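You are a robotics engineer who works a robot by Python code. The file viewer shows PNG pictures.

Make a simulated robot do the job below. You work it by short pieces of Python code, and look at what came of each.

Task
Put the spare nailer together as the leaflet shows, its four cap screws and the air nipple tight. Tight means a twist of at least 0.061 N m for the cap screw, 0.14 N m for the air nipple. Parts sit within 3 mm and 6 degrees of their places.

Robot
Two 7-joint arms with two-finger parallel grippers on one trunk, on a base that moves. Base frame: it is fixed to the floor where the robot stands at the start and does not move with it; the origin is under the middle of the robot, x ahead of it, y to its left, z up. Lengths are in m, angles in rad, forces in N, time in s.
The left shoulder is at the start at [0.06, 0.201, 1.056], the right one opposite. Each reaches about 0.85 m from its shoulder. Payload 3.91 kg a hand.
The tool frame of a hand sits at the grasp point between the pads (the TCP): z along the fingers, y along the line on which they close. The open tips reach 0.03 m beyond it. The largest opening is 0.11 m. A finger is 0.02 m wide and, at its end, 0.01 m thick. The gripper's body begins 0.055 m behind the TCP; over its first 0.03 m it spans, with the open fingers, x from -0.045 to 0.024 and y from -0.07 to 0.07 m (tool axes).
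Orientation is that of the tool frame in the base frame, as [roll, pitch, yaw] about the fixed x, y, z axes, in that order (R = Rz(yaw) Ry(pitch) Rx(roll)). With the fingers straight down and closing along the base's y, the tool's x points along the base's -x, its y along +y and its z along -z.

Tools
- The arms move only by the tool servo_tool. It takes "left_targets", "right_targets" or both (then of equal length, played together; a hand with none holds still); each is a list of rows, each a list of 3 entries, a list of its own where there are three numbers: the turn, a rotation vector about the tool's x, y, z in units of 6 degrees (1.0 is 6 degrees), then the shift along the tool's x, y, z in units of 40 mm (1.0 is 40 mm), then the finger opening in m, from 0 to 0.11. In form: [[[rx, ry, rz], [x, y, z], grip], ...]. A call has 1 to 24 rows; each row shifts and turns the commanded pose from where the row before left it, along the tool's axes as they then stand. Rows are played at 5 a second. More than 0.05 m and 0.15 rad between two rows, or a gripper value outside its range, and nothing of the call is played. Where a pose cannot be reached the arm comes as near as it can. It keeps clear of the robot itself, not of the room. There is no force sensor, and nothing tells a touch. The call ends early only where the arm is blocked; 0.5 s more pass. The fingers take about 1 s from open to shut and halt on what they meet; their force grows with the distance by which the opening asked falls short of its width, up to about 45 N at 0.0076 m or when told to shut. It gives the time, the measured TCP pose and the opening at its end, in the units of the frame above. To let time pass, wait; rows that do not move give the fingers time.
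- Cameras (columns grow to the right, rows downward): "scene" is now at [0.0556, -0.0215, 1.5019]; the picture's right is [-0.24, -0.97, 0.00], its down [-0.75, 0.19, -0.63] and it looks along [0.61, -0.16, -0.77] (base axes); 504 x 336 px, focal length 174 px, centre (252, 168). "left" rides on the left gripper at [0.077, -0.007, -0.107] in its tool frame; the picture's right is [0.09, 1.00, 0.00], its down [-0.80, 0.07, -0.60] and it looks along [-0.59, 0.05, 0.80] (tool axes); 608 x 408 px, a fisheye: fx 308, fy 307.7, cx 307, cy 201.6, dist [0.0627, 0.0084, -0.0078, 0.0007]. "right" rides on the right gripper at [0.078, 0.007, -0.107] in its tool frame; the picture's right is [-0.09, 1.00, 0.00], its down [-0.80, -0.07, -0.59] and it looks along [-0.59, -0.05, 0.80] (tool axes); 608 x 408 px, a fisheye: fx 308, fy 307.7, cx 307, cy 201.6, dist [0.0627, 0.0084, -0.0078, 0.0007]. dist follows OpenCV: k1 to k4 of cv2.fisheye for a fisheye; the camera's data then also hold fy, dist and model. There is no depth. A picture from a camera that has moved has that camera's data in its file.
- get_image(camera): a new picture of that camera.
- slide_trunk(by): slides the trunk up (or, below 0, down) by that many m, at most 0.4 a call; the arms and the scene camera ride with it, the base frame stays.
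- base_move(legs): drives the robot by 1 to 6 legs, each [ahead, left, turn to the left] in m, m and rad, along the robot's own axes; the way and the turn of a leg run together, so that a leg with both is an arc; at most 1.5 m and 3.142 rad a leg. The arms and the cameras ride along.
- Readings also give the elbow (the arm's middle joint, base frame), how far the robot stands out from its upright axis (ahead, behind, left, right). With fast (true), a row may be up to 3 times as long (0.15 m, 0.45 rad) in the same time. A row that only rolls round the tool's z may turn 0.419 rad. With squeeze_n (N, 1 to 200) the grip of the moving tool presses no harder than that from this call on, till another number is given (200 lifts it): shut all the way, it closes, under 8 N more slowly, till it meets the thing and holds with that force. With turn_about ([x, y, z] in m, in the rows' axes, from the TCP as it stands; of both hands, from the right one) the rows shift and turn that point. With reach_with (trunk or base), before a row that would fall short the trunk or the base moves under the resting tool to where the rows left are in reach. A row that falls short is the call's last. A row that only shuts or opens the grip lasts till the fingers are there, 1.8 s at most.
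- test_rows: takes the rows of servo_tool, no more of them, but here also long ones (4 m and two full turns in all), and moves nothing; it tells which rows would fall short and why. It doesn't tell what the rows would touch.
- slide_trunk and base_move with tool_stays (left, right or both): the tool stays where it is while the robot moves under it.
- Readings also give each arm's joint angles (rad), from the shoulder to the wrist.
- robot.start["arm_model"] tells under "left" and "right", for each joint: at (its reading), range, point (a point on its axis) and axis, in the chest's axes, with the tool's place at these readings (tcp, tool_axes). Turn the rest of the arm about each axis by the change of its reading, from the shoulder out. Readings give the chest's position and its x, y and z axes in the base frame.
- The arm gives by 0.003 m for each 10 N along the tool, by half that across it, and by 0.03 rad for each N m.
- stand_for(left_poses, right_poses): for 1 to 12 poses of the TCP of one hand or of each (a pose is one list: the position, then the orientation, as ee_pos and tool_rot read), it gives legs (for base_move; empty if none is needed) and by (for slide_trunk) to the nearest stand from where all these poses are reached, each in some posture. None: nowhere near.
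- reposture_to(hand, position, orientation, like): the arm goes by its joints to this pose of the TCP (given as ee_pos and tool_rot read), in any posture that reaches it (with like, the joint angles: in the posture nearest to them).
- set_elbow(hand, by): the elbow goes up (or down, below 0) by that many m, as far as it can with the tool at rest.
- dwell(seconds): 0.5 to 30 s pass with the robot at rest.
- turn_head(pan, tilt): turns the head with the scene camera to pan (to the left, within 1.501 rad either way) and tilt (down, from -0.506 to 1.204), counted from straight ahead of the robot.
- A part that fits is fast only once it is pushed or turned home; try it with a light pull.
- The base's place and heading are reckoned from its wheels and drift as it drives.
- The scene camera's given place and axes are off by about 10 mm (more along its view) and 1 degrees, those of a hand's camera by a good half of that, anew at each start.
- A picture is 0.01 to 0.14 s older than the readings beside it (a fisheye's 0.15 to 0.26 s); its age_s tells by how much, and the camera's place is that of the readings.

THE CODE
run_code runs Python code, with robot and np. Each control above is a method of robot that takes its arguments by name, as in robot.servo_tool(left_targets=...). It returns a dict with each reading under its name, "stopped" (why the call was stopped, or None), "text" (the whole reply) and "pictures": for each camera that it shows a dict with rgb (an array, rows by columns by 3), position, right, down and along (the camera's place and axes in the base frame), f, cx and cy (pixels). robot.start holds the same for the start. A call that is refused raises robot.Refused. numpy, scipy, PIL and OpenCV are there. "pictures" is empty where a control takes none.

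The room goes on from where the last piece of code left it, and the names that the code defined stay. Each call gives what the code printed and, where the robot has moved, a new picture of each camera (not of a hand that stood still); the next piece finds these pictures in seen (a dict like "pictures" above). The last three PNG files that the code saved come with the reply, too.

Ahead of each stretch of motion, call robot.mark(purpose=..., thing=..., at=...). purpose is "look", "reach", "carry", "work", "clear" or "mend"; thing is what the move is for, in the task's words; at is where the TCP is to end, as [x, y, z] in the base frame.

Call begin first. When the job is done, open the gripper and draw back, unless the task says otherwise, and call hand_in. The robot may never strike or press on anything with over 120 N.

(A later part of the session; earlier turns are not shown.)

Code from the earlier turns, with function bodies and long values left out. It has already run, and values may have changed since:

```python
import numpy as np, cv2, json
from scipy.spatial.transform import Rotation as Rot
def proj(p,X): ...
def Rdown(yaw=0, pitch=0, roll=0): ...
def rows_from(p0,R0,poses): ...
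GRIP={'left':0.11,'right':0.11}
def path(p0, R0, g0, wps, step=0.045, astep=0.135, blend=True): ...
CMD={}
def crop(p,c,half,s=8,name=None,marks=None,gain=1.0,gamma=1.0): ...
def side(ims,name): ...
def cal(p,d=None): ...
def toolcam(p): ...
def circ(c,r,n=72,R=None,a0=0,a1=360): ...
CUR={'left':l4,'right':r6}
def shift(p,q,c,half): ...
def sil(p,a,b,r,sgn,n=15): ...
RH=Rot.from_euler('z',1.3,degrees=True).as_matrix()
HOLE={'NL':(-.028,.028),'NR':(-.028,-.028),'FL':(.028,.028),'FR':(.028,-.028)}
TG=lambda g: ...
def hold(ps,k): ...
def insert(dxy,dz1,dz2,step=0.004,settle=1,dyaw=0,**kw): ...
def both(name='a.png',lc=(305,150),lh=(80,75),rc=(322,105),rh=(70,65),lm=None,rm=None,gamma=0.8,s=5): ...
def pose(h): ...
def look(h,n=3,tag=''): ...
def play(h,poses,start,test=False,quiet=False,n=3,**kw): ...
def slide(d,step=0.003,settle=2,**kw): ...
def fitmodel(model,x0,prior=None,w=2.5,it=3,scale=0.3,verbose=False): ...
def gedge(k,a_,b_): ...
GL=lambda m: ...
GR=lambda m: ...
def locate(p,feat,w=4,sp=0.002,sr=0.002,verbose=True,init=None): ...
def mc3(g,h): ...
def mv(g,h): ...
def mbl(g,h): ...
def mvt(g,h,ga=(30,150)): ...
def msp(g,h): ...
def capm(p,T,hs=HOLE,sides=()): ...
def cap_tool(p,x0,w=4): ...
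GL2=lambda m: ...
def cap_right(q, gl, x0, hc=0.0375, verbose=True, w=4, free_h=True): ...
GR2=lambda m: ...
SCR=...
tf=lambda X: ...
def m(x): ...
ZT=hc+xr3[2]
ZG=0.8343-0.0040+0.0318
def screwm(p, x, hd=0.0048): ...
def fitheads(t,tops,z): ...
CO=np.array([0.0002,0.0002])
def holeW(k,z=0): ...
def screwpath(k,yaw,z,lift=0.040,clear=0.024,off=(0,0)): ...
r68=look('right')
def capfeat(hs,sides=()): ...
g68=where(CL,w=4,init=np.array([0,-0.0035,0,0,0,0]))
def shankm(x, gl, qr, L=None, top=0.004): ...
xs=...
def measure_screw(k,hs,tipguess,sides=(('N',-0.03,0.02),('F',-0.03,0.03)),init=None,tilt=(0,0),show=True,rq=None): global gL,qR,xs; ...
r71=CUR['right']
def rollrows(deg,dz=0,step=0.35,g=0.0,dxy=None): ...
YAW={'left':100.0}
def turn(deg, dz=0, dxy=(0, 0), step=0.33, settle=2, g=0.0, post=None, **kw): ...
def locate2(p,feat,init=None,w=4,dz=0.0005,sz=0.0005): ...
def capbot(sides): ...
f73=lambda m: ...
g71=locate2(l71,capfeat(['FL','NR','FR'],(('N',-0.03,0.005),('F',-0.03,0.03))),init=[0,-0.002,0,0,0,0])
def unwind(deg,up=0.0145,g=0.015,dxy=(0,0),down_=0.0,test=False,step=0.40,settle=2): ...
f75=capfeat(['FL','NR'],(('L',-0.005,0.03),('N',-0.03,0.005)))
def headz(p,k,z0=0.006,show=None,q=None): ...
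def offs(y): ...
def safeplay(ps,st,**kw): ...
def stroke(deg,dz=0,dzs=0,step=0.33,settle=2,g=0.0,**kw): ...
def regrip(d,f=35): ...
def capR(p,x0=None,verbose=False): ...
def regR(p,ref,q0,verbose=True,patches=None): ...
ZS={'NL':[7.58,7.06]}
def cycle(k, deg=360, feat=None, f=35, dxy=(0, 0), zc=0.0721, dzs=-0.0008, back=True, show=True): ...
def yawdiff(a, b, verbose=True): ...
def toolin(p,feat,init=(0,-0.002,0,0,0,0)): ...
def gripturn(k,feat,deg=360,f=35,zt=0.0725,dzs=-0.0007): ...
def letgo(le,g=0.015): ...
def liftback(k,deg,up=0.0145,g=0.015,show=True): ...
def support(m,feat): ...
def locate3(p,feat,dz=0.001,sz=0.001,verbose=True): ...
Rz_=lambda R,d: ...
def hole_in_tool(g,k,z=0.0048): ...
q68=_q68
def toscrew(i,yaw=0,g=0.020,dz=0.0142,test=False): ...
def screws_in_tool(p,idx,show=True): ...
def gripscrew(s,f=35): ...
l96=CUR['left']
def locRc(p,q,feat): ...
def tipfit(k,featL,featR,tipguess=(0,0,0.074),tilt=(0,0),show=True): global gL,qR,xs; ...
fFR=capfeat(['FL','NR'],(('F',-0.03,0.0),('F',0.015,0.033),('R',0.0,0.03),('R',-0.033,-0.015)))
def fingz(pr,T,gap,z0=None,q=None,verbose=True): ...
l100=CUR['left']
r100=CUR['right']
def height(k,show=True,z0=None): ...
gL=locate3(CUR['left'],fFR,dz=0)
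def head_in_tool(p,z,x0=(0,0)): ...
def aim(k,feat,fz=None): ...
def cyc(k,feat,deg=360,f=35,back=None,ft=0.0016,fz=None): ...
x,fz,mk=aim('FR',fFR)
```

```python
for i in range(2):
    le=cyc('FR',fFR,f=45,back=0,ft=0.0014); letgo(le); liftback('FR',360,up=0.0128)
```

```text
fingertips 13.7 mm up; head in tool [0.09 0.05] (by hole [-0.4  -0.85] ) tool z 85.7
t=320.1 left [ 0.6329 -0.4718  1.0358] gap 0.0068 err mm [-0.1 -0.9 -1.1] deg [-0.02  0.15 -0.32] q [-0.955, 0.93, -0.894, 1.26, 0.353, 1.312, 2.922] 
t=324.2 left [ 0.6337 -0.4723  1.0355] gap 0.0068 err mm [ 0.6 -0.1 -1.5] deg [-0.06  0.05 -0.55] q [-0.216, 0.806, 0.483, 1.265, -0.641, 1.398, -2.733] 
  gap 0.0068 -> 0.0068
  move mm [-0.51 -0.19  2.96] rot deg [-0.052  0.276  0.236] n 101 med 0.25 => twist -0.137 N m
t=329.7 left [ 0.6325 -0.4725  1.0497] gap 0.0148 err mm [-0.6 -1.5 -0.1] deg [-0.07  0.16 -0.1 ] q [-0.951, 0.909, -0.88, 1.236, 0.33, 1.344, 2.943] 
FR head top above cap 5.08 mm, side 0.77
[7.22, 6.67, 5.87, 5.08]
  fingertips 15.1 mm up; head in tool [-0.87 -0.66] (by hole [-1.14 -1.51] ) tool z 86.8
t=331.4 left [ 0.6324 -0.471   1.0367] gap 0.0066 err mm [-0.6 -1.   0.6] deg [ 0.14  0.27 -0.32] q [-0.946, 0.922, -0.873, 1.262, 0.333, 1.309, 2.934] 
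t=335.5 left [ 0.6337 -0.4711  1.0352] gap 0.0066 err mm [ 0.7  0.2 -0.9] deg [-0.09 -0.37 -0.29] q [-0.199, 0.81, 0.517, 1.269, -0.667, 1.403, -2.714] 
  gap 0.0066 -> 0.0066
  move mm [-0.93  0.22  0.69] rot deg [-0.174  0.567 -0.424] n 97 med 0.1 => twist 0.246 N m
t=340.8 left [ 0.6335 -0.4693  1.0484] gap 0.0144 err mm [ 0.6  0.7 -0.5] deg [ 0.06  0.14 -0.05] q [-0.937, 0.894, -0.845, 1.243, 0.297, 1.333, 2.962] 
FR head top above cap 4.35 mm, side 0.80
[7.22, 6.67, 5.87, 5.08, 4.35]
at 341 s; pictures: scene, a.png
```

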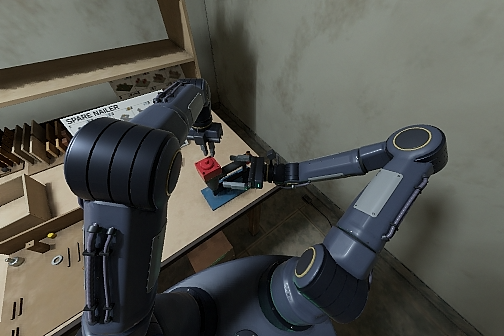

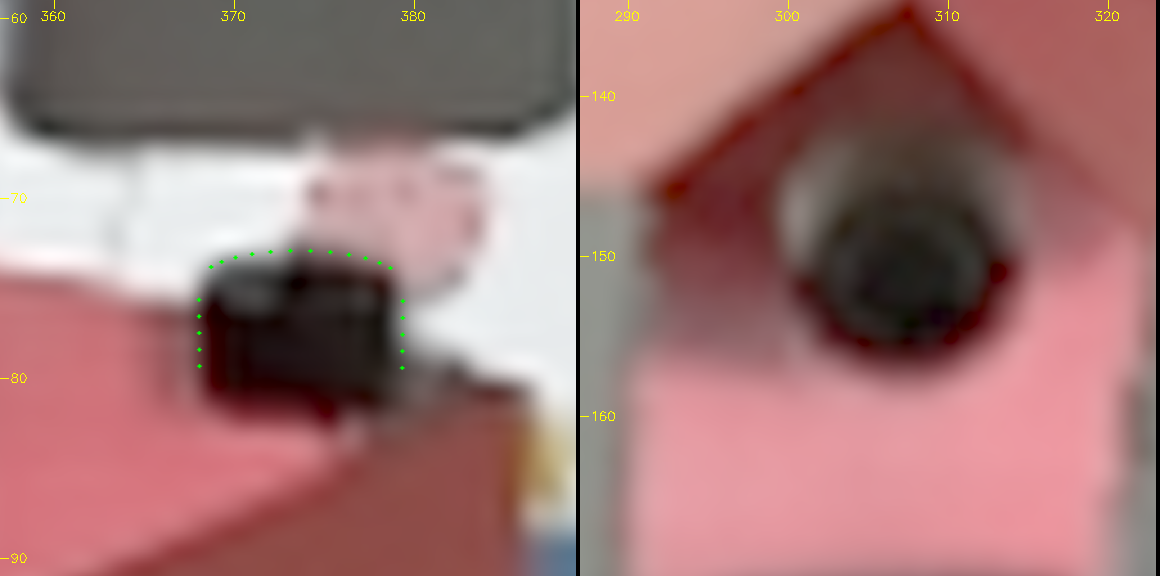

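```python
le=cyc('FR',fFR,f=45,back=0,ft=0.0012); l105=le; fingz(CUR['right'],TG(locate3(le,fFR,dz=0)),0.0068); letgo(le); liftback('FR',360,up=0.0130)
```

```text
fingertips 13.9 mm up; head in tool [0.33 1.08] (by hole [0.03 0.14] ) tool z 85.9
t=342.7 left [ 0.6332 -0.4713  1.0352] gap 0.0065 err mm [ 0.7 -0.4 -1.1] deg [ 0.12  0.06 -0.18] q [-0.958, 0.929, -0.895, 1.267, 0.351, 1.306, 2.923] 
t=346.8 left [ 0.6321 -0.4713  1.0353] gap 0.0068 err mm [-0.4  0.8 -0.9] deg [ 0.16 -0.1  -0.52] q [-0.227, 0.803, 0.468, 1.264, -0.632, 1.4, -2.737] 
  gap 0.0065 -> 0.0068
tool [ 27.78 -28.88  73.07] cmd [ 26.07 -28.05  73.5 ] meas [ 25.7 -27.2  72.6] yaw 134.64 support 4.3/6
fingertips above cap 0.34 mm (tool z - that = 33.35)
  move mm [-0.42 -1.69  0.91] rot deg [-0.341  0.291 -0.101] n 94 med 0.12 => twist 0.059 N m
t=352.1 left [ 0.6325 -0.4708  1.0492] gap 0.0151 err mm [-0.  0. -0.] deg [-0.04  0.4  -0.17] q [-0.951, 0.909, -0.881, 1.237, 0.33, 1.346, 2.939] 
FR head top above cap 4.18 mm, side 0.80
[7.22, 6.67, 5.87, 5.08, 4.35, 4.18]
at 352 s; pictures: scene, a.png
```

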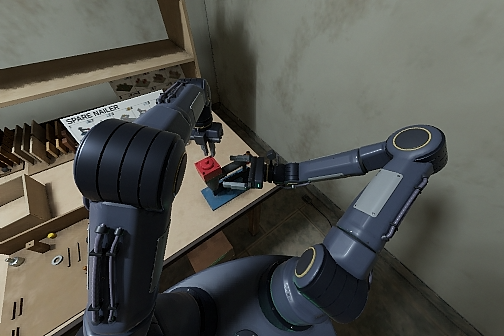

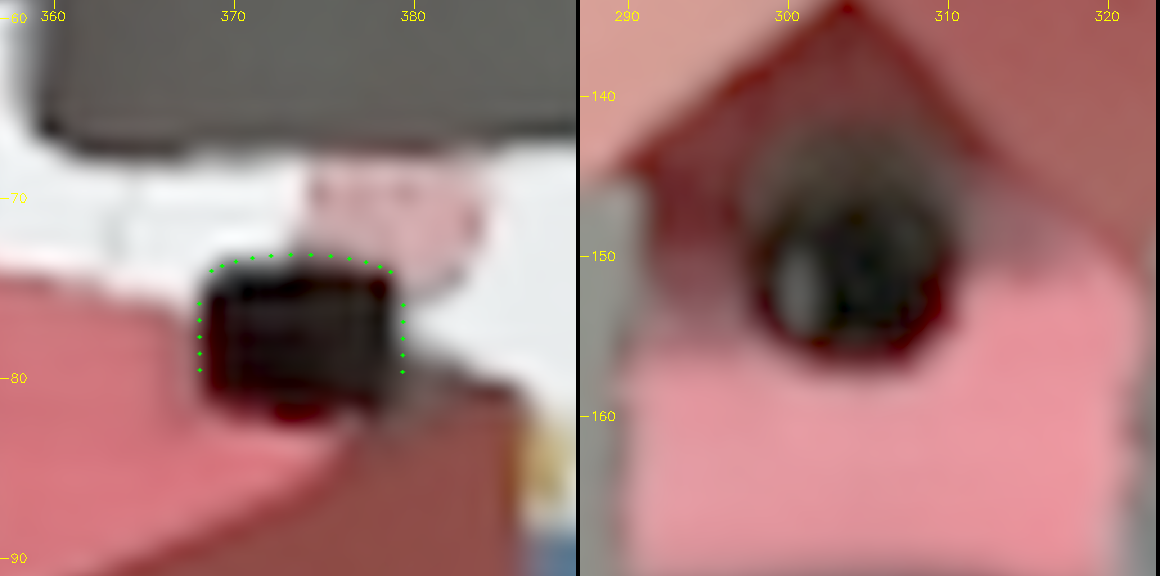

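```python
p,R=pose('left'); tg=p+RH@np.array([-0.0555,0.0565,0.0])
robot.mark(purpose='reach',thing='cap screw',at=[float(v) for v in holeW('NL',0.034)])
wps=[(p+RH@np.array([0,0,0.016]),R,0.015,0.016),(p+RH@np.array([-0.012,0.012,0.022]),R,0.015,0.025),(tg+RH@np.array([0.012,-0.012,0.022]),R,0.015,0.035),(tg+[0,0,0.014],R,0.015,0.02),(tg,R,0.015,0.012)]
r=play('left',hold(path(p,R,0.015,wps),2),(p,R)); look('right')
height('NL',z0=0.0045)
x,fz,mk=aim('NL',f75); crop(CUR['left'],(305,155),18,16,'b.png',gamma=0.5,marks=mk); None
```

```text
t=354.0 left [ 0.5753 -0.4167  1.0488] gap 0.0151 err mm [-0.4 -1.1 -0.4] deg [-0.02  0.16 -0.38] q [-1.203, 0.794, -1.093, 1.587, 0.37, 1.237, 2.848] 
NL head top above cap 4.76 mm, side 0.40
[7.58, 7.06, np.float64(6.23), np.float64(5.48), 4.75, 4.48, 4.76]
  fingertips 15.0 mm up; head in tool [ 0.69 -1.56] (by hole [ 0.51 -1.55] ) tool z 87.1
at 354 s; pictures: scene, left, a.png, b.png
```

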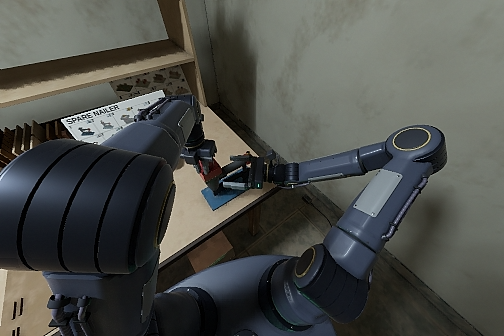

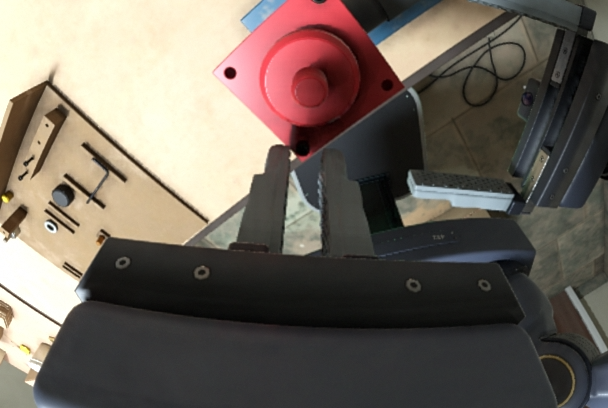

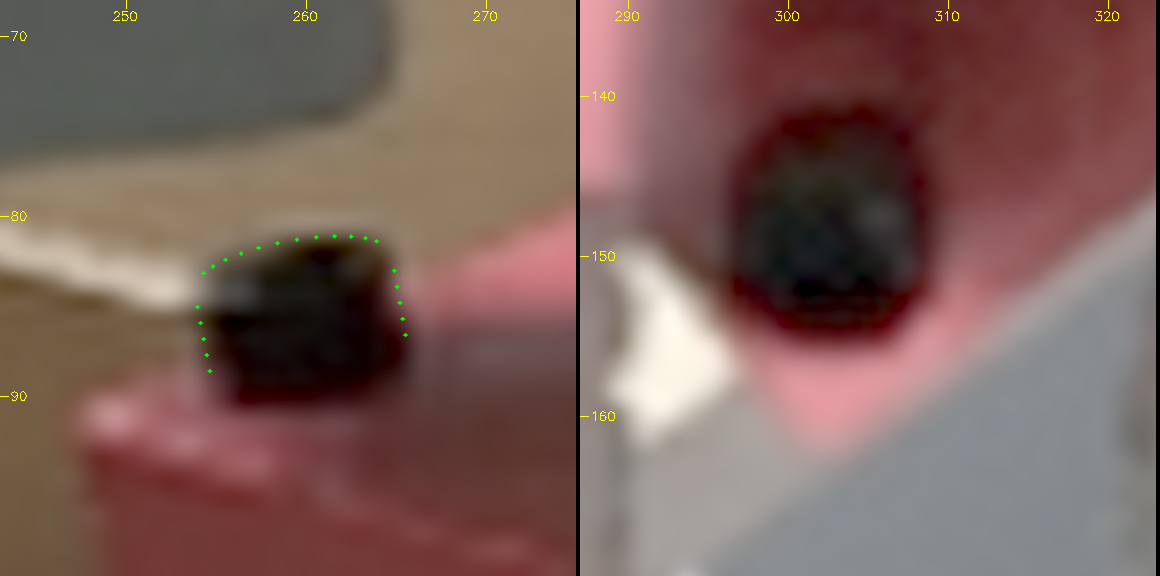

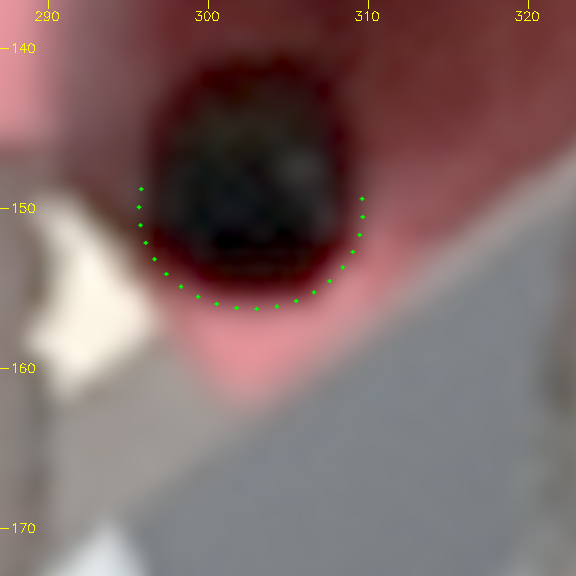

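```python
le=cyc('NL',f75,deg=180,f=45,back=0,ft=0.0012)
def clearup(k,up=0.030,g=0.016):
    p,R=pose('left'); robot.mark(purpose='clear',thing='cap screw',at=[float(v) for v in p+[0,0,up]])
    r=play('left',[(p,R,0.014),(p,R,0.014)]+hold(path(p,R,0.014,[(p+[0,0,up],R,g)],0.015),1),(p,R)); look('right',6)
clearup('NL'); height('NL',z0=0.0046)
```

```text
fingertips 15.0 mm up; head in tool [ 0.69 -1.56] (by hole [ 0.51 -1.55] ) tool z 87.1
t=355.9 left [ 0.5763 -0.4168  1.0356] gap 0.0068 err mm [-0.8 -1.7  0.2] deg [ 0.01  0.35 -0.38] q [-1.185, 0.81, -1.079, 1.602, 0.382, 1.206, 2.836] 
t=358.4 left [ 0.5775 -0.4174  1.0351] gap 0.0068 err mm [-0.1 -1.3 -0.2] deg [-0.63 -0.39 -0.55] q [-0.723, 0.555, -0.305, 1.613, -0.168, 1.14, 0.141] 
  gap 0.0068 -> 0.0068
t=360.6 left [ 0.5764 -0.4165  1.0652] gap 0.0163 err mm [-1.2 -0.3 -0.2] deg [-0.2   0.11 -0.5 ] q [-0.738, 0.531, -0.3, 1.546, -0.166, 1.246, 0.141] 
NL head top above cap 4.36 mm, side 0.51
[7.58, 7.06, np.float64(6.23), np.float64(5.48), 4.75, 4.48, 4.76, 4.36]
at 361 s; pictures: scene, left, a.png
```

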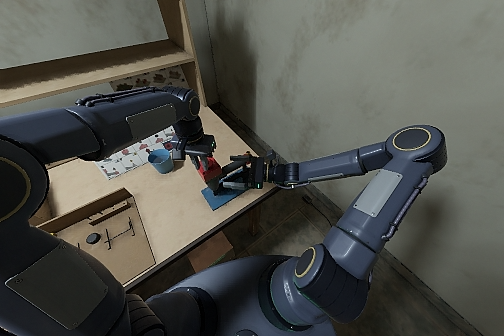

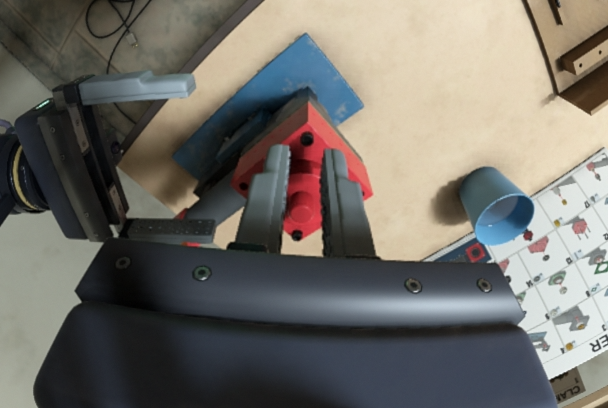

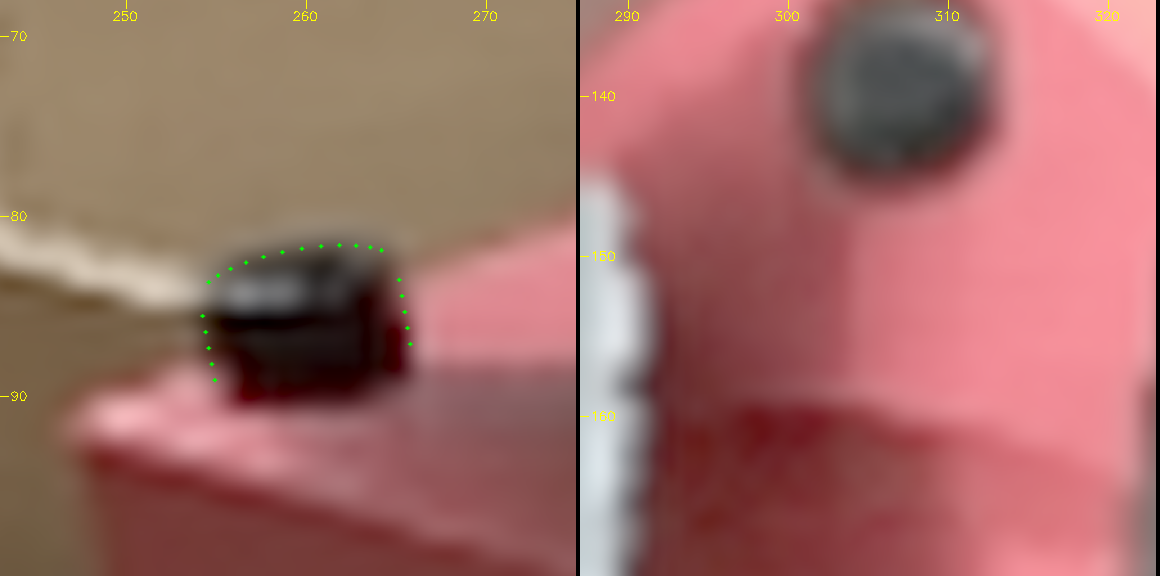

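```python
def toscrew(i,yaw=0,g=0.020,dz=0.0142,test=False):
    p,R=pose('left'); y0=YAW['left']; tg=np.r_[SCR[i][:2]+[0.0003,0.0008],ZG+dz+0.001]; d=tg[:2]-p[:2]; d/=np.linalg.norm(d)
    zt=max(p[2],1.072)
    W_=[(np.r_[p[:2]+d*0.015,zt],0.04),(np.r_[p[:2]+d*0.14,zt],0.36),(np.r_[(p[:2]+d*0.14+tg[:2]-d*0.03)/2,(zt+0.94)/2+0.01],0.68),(np.r_[tg[:2]-d*0.03,0.94],0.97)]
    wps=[(w,Rdown(y0+f*(yaw-y0)),g) for w,f in W_]+[(tg,Rdown(yaw),g,0.03)]
    ps=hold(path(p,R,GRIP['left'],wps,astep=0.145),2)
    if test: print(len(ps)); return play('left',ps,(p,R),test=True)
    robot.mark(purpose='reach',thing='cap screw',at=[float(v) for v in tg-[0,0,dz]])
    r=play('left',ps,(p,R)); YAW['left']=yaw; return r
print(YAW)
r=toscrew(2); l110=CUR['left']; s=screws_in_tool(l110,[2,3])
```

```text
{'left': -43.69999999999999}
t=364.6 left [ 0.7754 -0.0245  0.8767] gap 0.0201 err mm [-0.1 -2.1 -0.6] deg [-0.11  0.17 -0.57] q [0.222, 0.74, -0.532, 1.361, 0.08, 0.915, -0.265] 
shift [ 2.16 -0.02 -2.61] first screw top in tool [ 2.32  0.48 40.04]
at 365 s; pictures: scene, left, a.png
```

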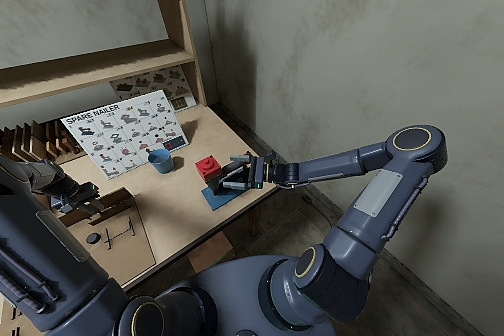

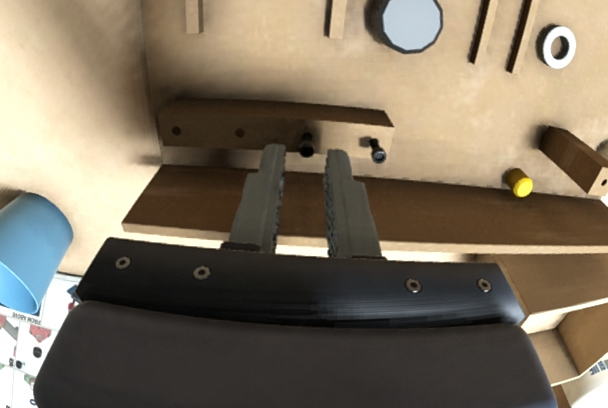

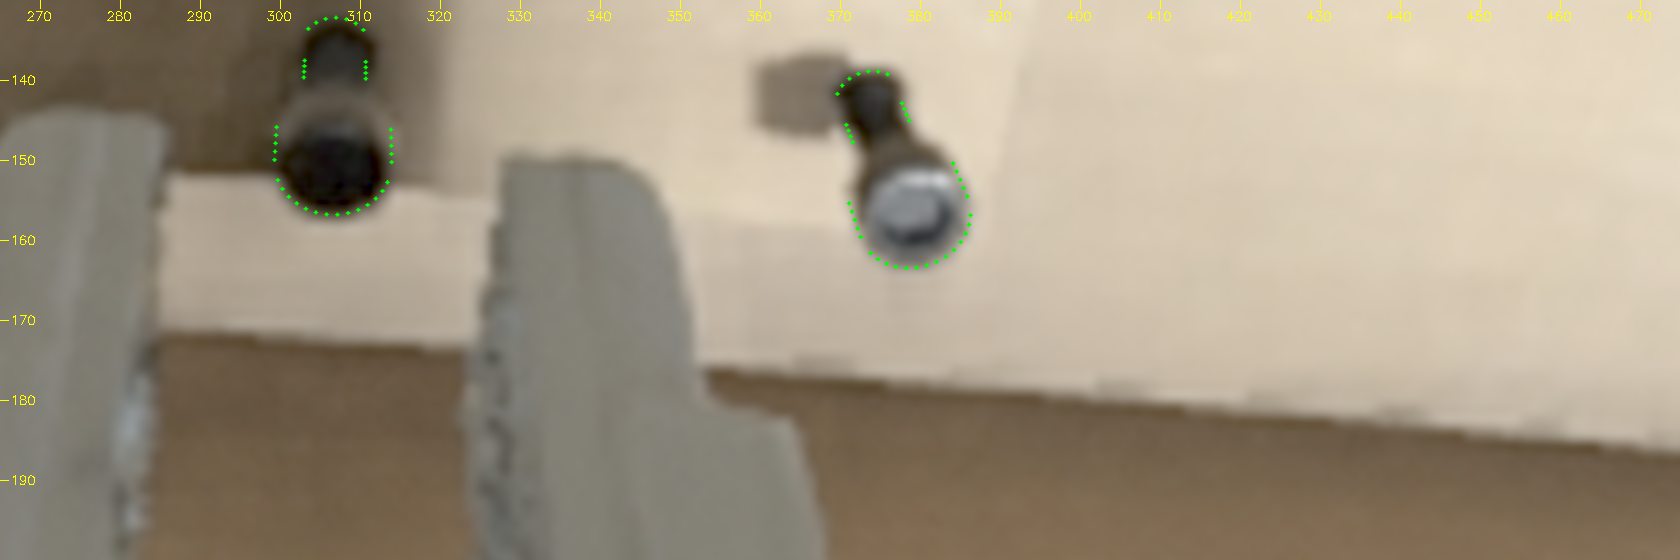

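```python
r=gripscrew(s*np.array([0.9,1,1])); l111=CUR['left']
side([crop(l96,(305,160),22,12,gamma=0.45),crop(l111,(305,160),22,12,gamma=0.45)],'a.png')
screws_in_tool(l111,[3],False)
p,R=CMD['left']; CMD['left']=(p,Rot.from_euler('z',-0.35,degrees=True).as_matrix()@R)
ps,st=screwpath('NR',136.3,1.083,clear=0.032,off=(-0.0005,0.002)); rows=rows_from(st[0],st[1],ps); print(len(rows),robot.test_rows(left_targets=rows[:24])['text'])
```

```text
t=366.8 left [ 0.7747 -0.0238  0.8625] gap 0.0071 err mm [ 1.1 -1.8 -1.4] deg [-0.39  0.15 -0.52] q [0.239, 0.759, -0.522, 1.37, 0.089, 0.881, -0.276] 
shift [ 2.64  0.87 -2.8 ] first screw top in tool [ 1.67 40.7  25.83]
27 every row is in reach
at 367 s; pictures: scene, left, a.png
```

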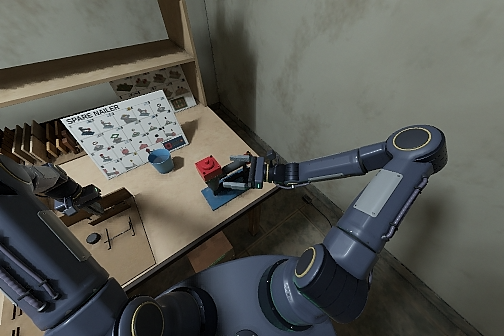

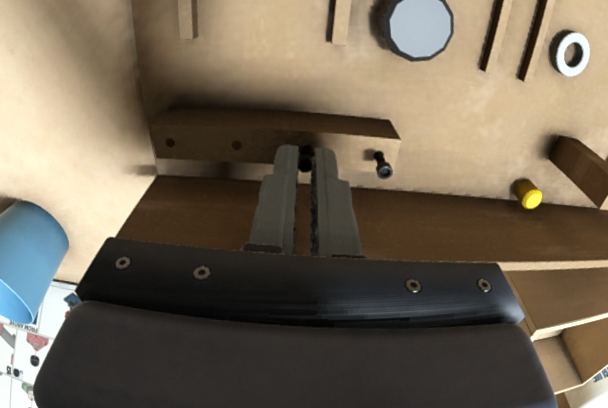

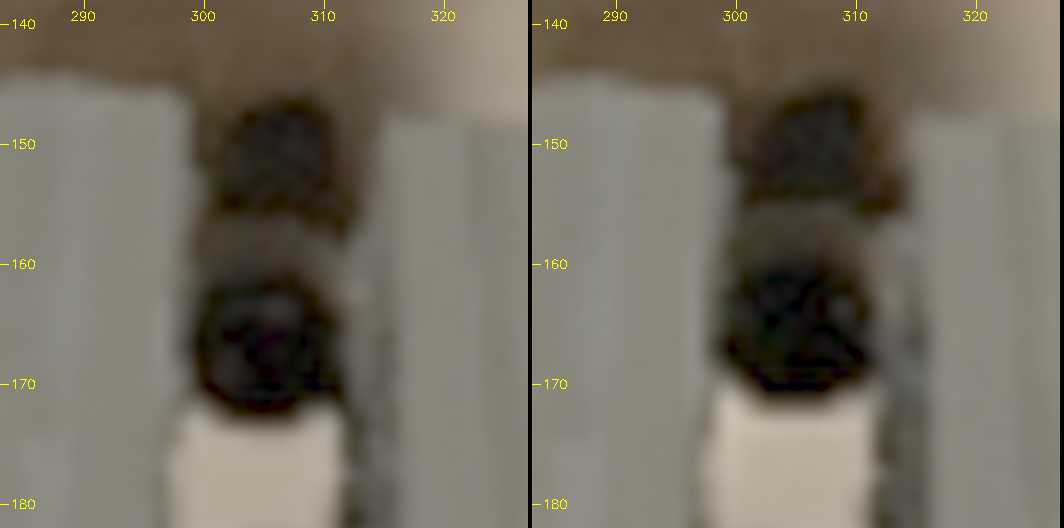

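```python
robot.mark(purpose='carry',thing='cap screw',at=[float(v) for v in holeW('NR',0.034)])
r=play('left',ps,st); YAW['left']=136.3
l112=CUR['left']; r112=look('right')
both('b.png',lc=(270,140),lh=(100,80),rc=(320,65),rh=(55,62),s=4,lm=[(proj(cal(l112),circ(holeW(k),0.0028,16)),(0,255,0)) for k in HOLE])
```

```text
t=373.4 left [ 0.5808 -0.4744  1.0833] gap 0.007 err mm [ 2.7 -3.2  0.3] deg [-0.26  0.05 -0.09] q [-1.187, 0.916, -1.122, 1.33, 0.468, 1.419, 2.908]
at 373 s; pictures: scene, left, b.png
```

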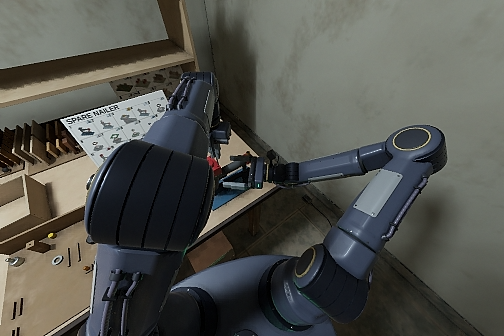

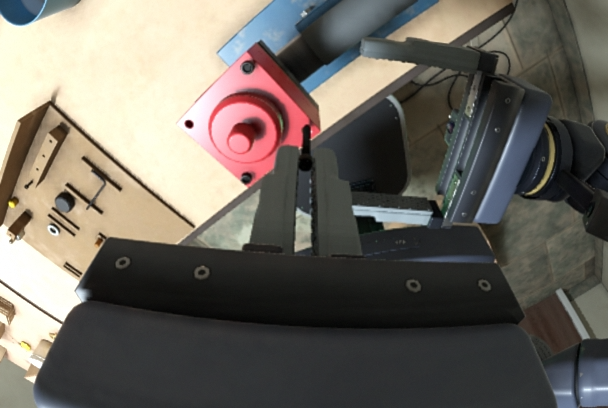

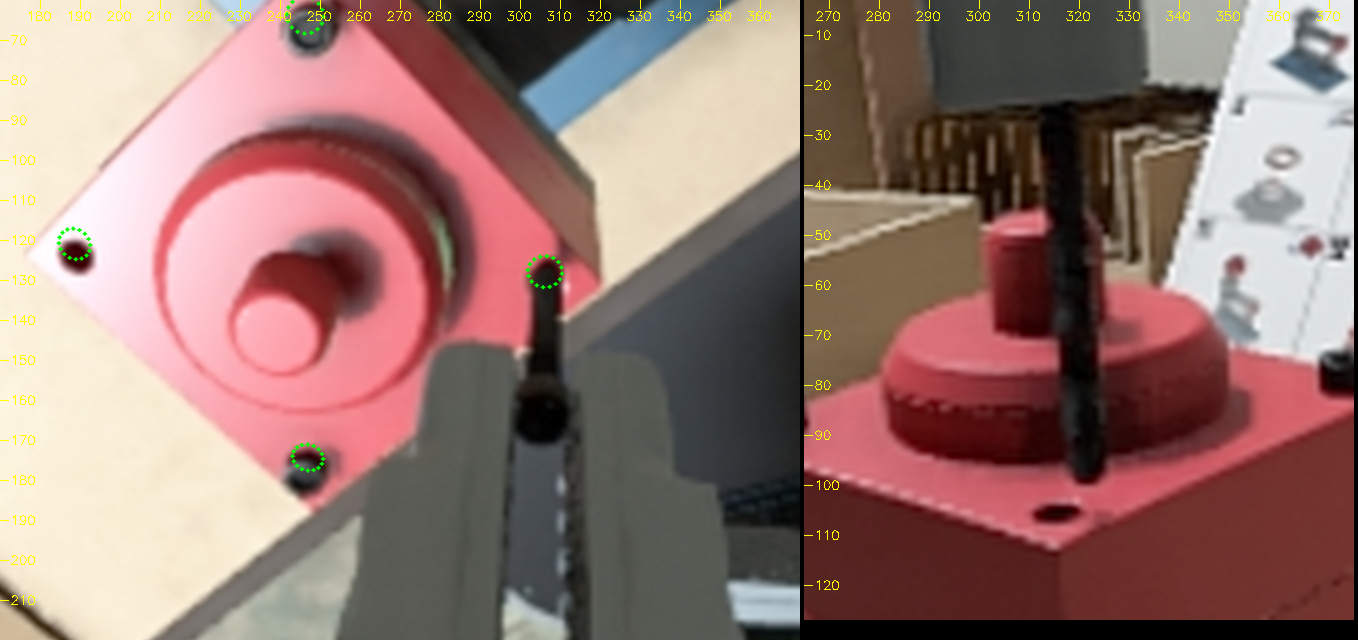

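```python
fNR=capfeat(['FL'],(('F',-0.02,0.03),('L',-0.02,0.03),('R',-0.02,0.02),('N',0.012,0.028)))
fR2=capfeat(['NR'],[('R',-0.03,0.03),('N',-0.03,0.02),('F',-0.024,-0.016)])
e,tt=tipfit('NR',fNR,fR2,(0.001,0.0005,0.076)); z,mk=fingz(r112,TG(gL),0.007)
side([crop(l111,(305,155),26,10,gamma=0.45),crop(l112,(305,155),26,10,gamma=0.45)],'b.png')
```

```text
cap offset by right camera mm [ 0.1   0.35 -0.22] deg 0.26
tool [-23.49 -30.66 121.02] cmd [-28.25 -25.79 120.27] meas [-25.7 -29.1 120.6] yaw 134.9 support 4.5/5
  curves (n, mean px): [(16, 0.33), (12, 0.51), (5, -0.06), (14, -0.05), (14, -0.06)]
tip [-25.16 -30.58  43.79] above cap 4.40 tilt deg [ 3.41 -1.75] need mm [-2.64  2.78] tip in tool [-1.41  0.83 77.24]
fingertips above cap 48.60 mm (tool z - that = 33.04)
at 373 s; pictures: a.png, b.png
```

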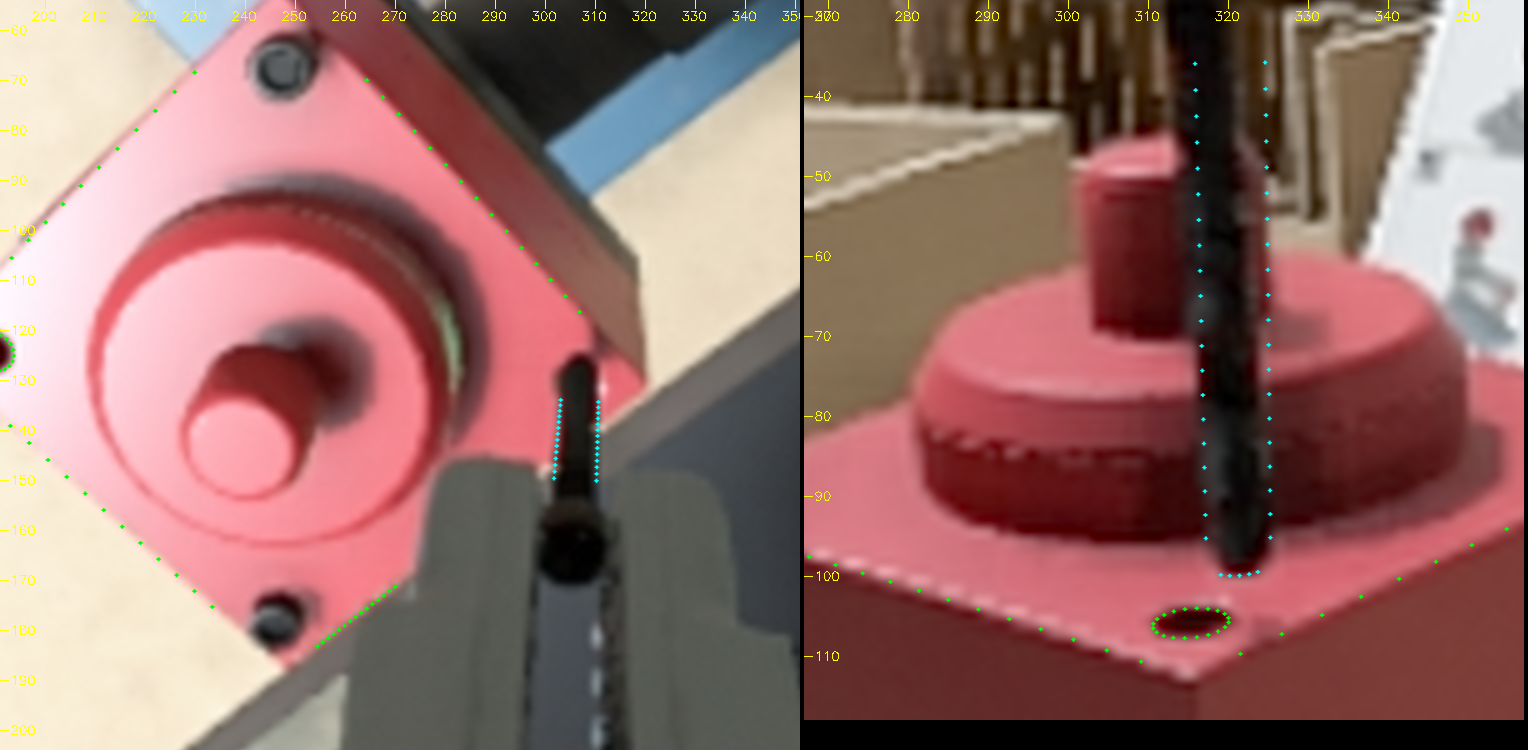

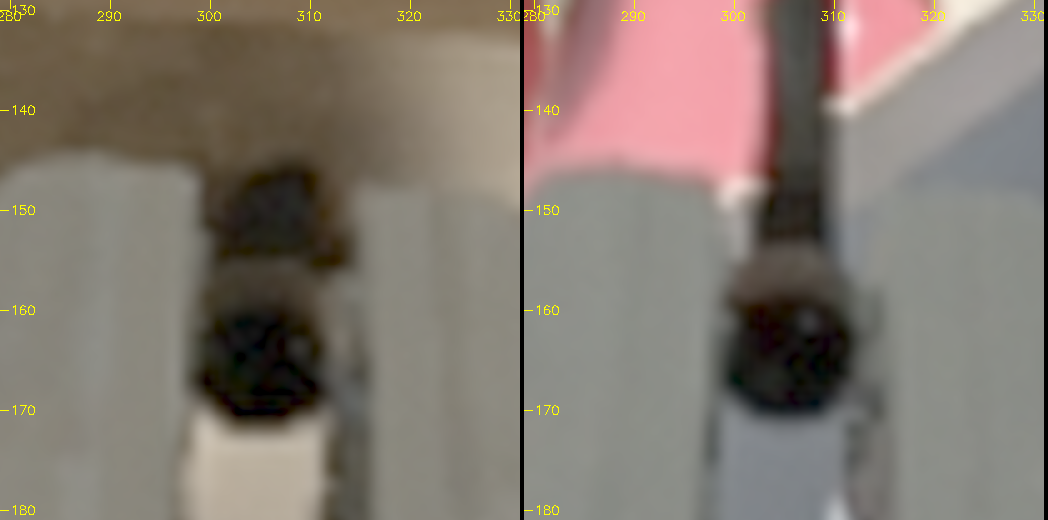

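```python
def shankm(x,gl,qr,lo=0.002):
    tip=x[:3]; ax=np.array([x[3],x[4],1.]); ax/=np.linalg.norm(ax); r=x[5]; o=[]
    if qr is not None:
        for s_ in (1,-1): o.append((qr,sil(qr,tip+ax*SH['lo'],tip+ax*0.040,r,s_,24),dict(ctr=tip+ax*0.02,sign=1,ch=[1,0,0])))
        if SH['lo']<0.005:
            v=qr['position']-tip; a=np.degrees(np.arctan2(v[1],v[0])); o.append((qr,circ(tip,r*0.9,5,a0=a-35,a1=a+35),dict(ctr=tip+ax*0.005,sign=1,ch=[1,0,0])))
    if gl is not None:
        for s_ in (1,-1): o.append((gl,sil(gl,tip+ax*0.010,tip+ax*0.034,r,s_,14),dict(ctr=tip+ax*0.022,sign=1,w=2.5,ch=[1,0,0])))
    return o
SH={'lo':0.002}
e,tt=tipfit('NR',fNR,fR2,(-0.001,0.0008,0.077),tilt=(0.0,0.02))
```

```text
cap offset by right camera mm [ 0.1   0.35 -0.22] deg 0.26
tool [-23.49 -30.66 121.02] cmd [-28.25 -25.79 120.27] meas [-25.7 -29.1 120.6] yaw 134.9 support 4.5/5
  curves (n, mean px): [(19, 0.33), (20, 0.2), (5, -0.05), (14, -0.27), (14, -0.22)]
tip [-24.9  -30.78  43.65] above cap 4.27 tilt deg [0.72 0.61] need mm [-2.9   2.98] tip in tool [-1.09  0.79 77.37]
at 373 s; pictures: a.png
```

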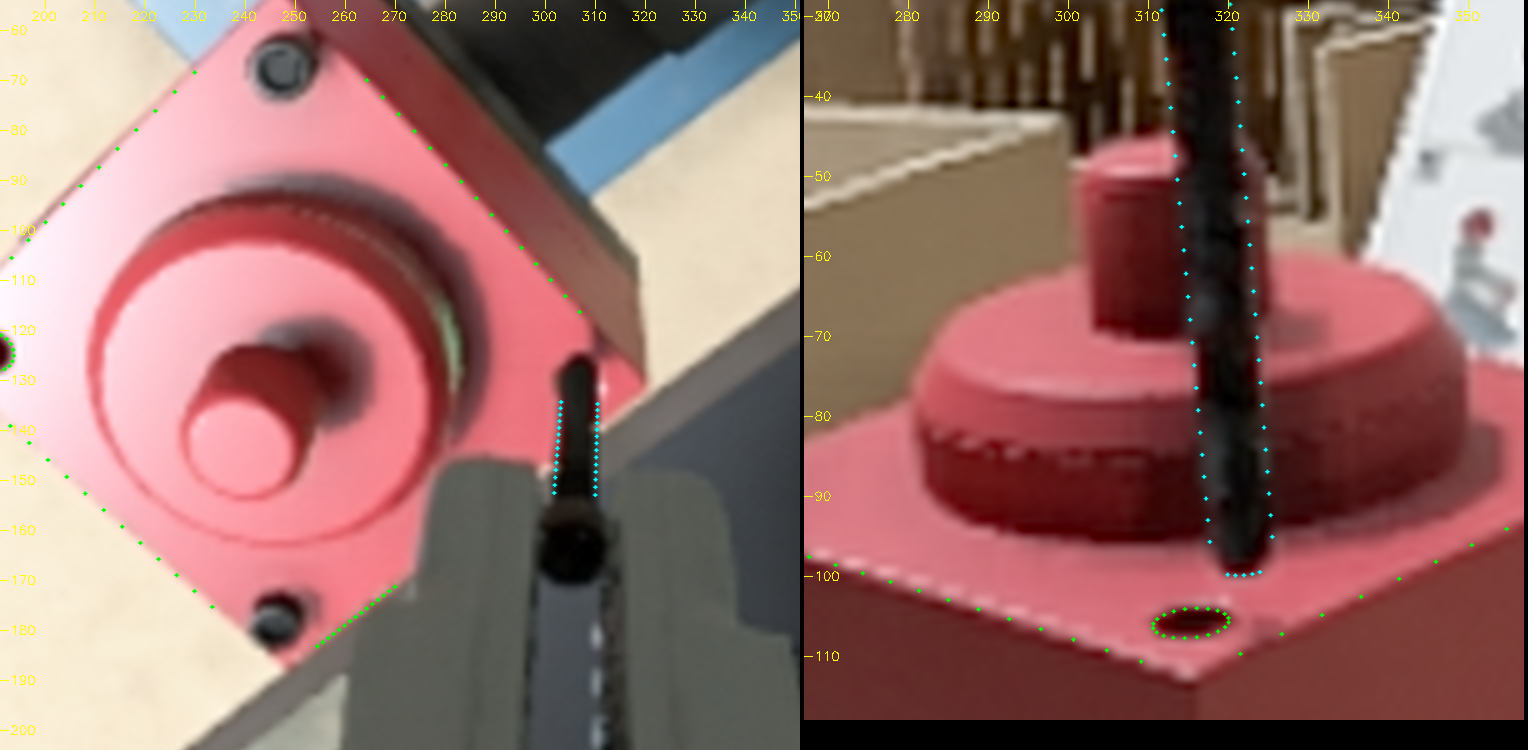

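```python
r=slide((-0.0022,0.0018,-0.0018),step=0.003)
e,tt=tipfit('NR',fNR,fR2,tt,tilt=xs[3:5])
```

```text
t=374.1 left [ 0.5786 -0.4724  1.082 ] gap 0.007 err mm [ 2.7 -3.   0.8] deg [-0.26  0.02 -0.09] q [-1.196, 0.913, -1.124, 1.346, 0.468, 1.41, 2.906] 
  cap offset by right camera mm [ 0.03 -0.01 -0.16] deg 0.22
tool [-25.88 -28.29 117.85] cmd [-30.45 -23.99 118.47] meas [-27.8 -27.1 119.2] yaw 134.9 support 4.4/5
  curves (n, mean px): [(23, 0.36), (22, 0.33), (5, -0.01), (14, -0.29), (14, -0.15)]
tip [-27.09 -28.47  39.09] above cap -0.29 tilt deg [0.64 0.52] need mm [-0.71  0.67] tip in tool [-0.96  0.82 78.76]
at 374 s; pictures: scene, a.png
```

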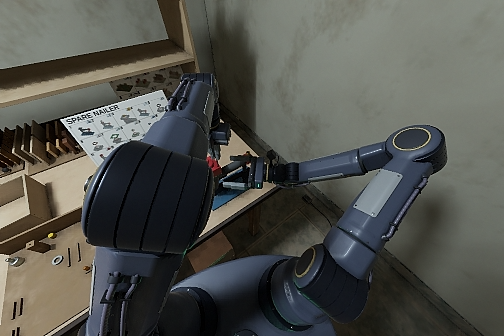

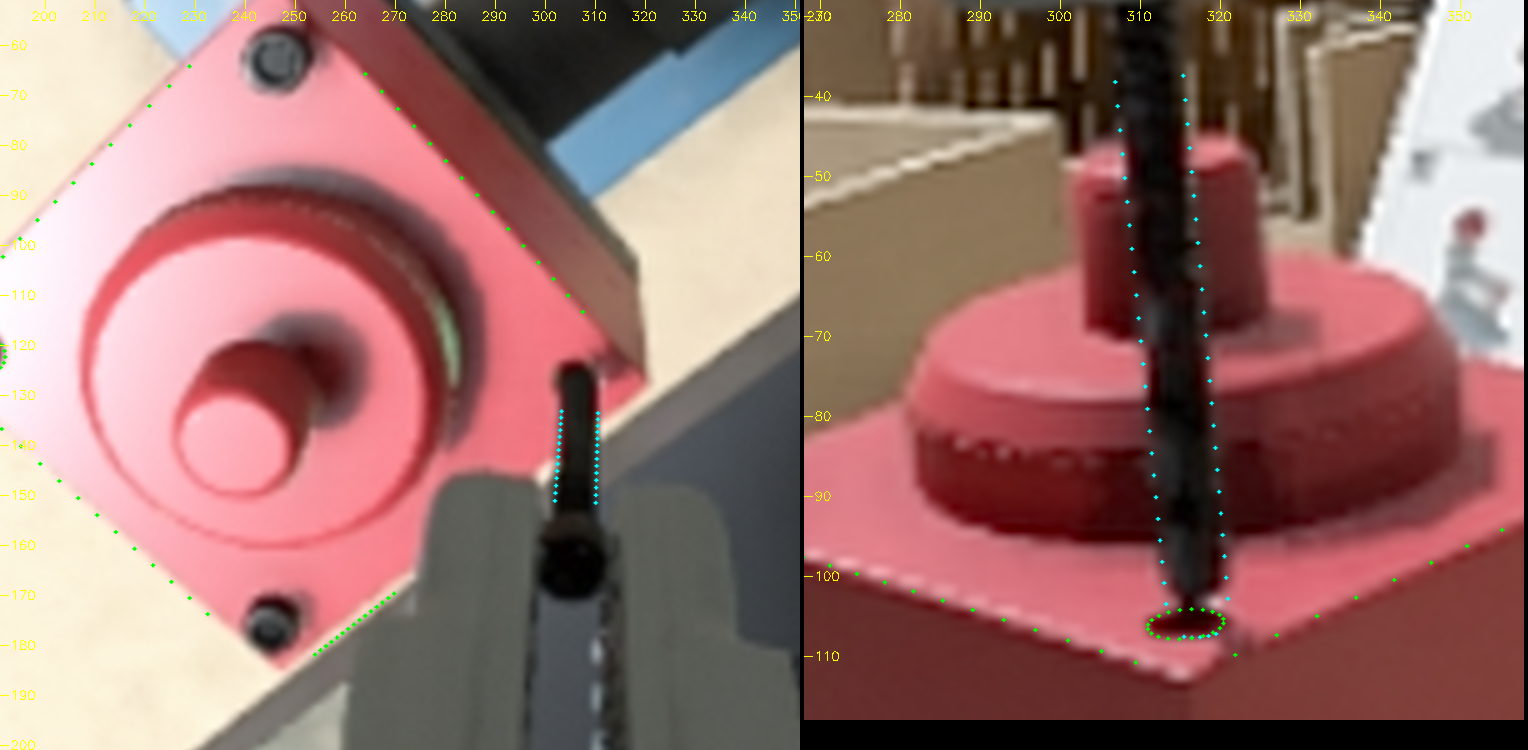

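```python
l113=CUR['left']; z0,_=fingz(CUR['right'],TG(gL),0.007)
r=insert((-0.0007,0.0006),0,-0.0058,step=0.0025,settle=2); look('right')
l114=CUR['left']; r114=CUR['right']
gL=locate3(l114,fNR,dz=0); print(hole_in_tool(gL,'NR',0)); z,mk=fingz(r114,TG(gL),0.007)
print('head shift in grip',shift(l113,l114,(305,163),8))
both('a.png',lc=(305,145),lh=(45,50),rc=(315,70),rh=(45,50),s=8)
```

```text
fingertips above cap 46.66 mm (tool z - that = 31.81)
t=375.8 left [ 0.5771 -0.4701  1.0756] gap 0.007 err mm [ 1.9 -1.3  0.2] deg [-0.21  0.08 -0.11] q [-1.199, 0.915, -1.122, 1.368, 0.469, 1.391, 2.901] 
tool [-26.88 -27.02 112.49] cmd [-31.15 -23.39 112.67] meas [-29.3 -24.7 112.8] yaw 134.91 support 4.5/5
(array([-0.0002,  0.0011,  0.0731]), array([307.7871, 129.651 ]))
fingertips above cap 40.62 mm (tool z - that = 32.49)
head shift in grip [0.0061 0.0088]
at 376 s; pictures: scene, left, a.png
```

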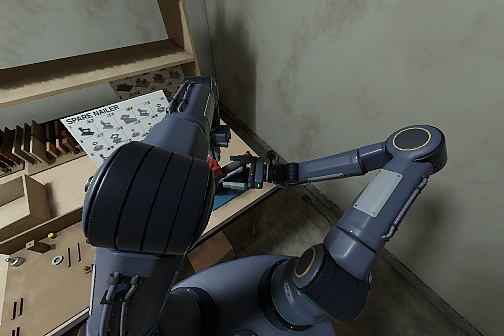

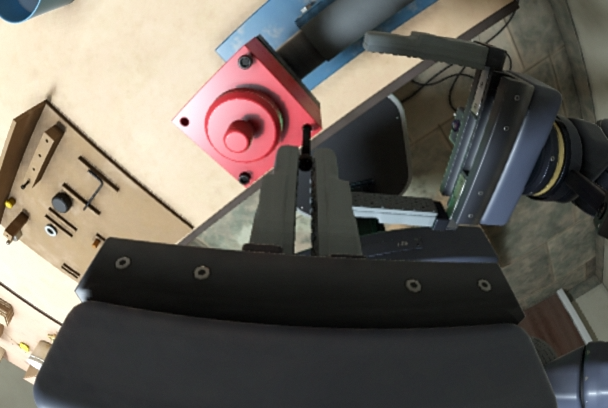

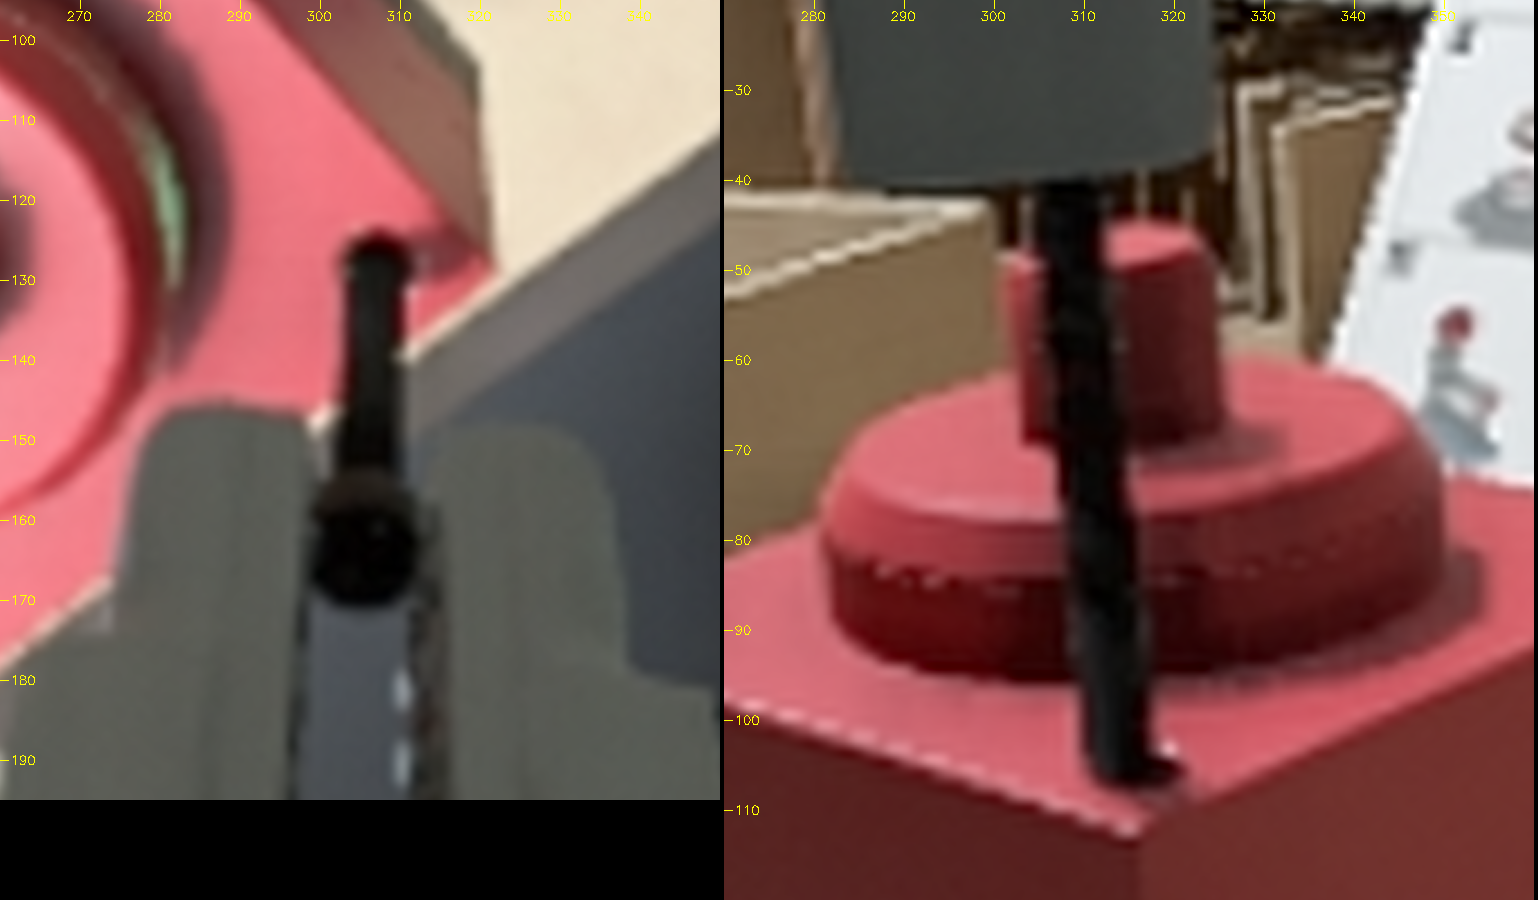

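```python
r=slide((0.0001,-0.0008,-0.0358),step=0.006)
gL=locate3(CUR['left'],fNR,dz=0); print(hole_in_tool(gL,'NR',0)); z,mk=fingz(CUR['right'],TG(gL),0.007)
l115=CUR['left']
print(robot.test_rows(left_targets=rollrows(360))['text'], robot.test_rows(left_targets=rollrows(420,step=0.35))['text'])
if 0.0035<z<0.0062:
    robot.mark(purpose='work',thing='cap screw',at=[float(v) for v in holeW('NR',0.034)])
    r=stroke(360,dz=-(z-0.0036),dzs=-0.0004,step=0.36)
    gL=locate3(CUR['left'],fNR,dz=0); print(hole_in_tool(gL,'NR',0)); z,mk=fingz(CUR['right'],TG(gL),0.007)
l116=CUR['left']
side([crop(l115,(290,160),(45,40),6,gamma=0.6),crop(l116,(290,160),(45,40),6,gamma=0.6),crop(CUR['right'],(315,85),(45,40),6,gamma=0.7,marks=mk)],'a.png')
```

```text
t=377.9 left [ 0.5765 -0.4724  1.0391] gap 0.007 err mm [ 1.2 -2.8 -0.5] deg [-0.28  0.26 -0.11] q [-1.183, 0.949, -1.091, 1.435, 0.497, 1.297, 2.88] 
tool [-27.41 -28.47  77.38] cmd [-31.05 -24.19  76.87] meas [-29.9 -27.   76.4] yaw 134.91 support 4.3/5
(array([-0.0007, -0.0004,  0.038 ]), array([304.474 , 157.1663]))
fingertips above cap 4.26 mm (tool z - that = 33.74)
every row is in reach left hand would fall short: row 21 (row 21: joint 6, 7 at its end (1 is at the shoulder); short by 0.002 m and 0.244 rad; another posture of the arm reaches the last pose; with reach_with the robot looks for a place from which the rows are in reach)
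t=382.4 left [ 0.5777 -0.4725  1.0385] gap 0.007 err mm [ 2.4 -1.6 -0. ] deg [-0.04  0.01 -0.11] q [-0.344, 0.703, 0.368, 1.431, -0.531, 1.312, -2.66] 
tool [-27.02 -29.08  76.66] cmd [-31.05 -25.49  75.81] meas [-28.7 -27.1  75.8] yaw 134.95 support 4.3/5
(array([-0.0015, -0.0004,  0.0373]), array([304.2993, 158.9942]))
fingertips above cap 3.16 mm (tool z - that = 34.12)
at 382 s; pictures: scene, left, a.png
```

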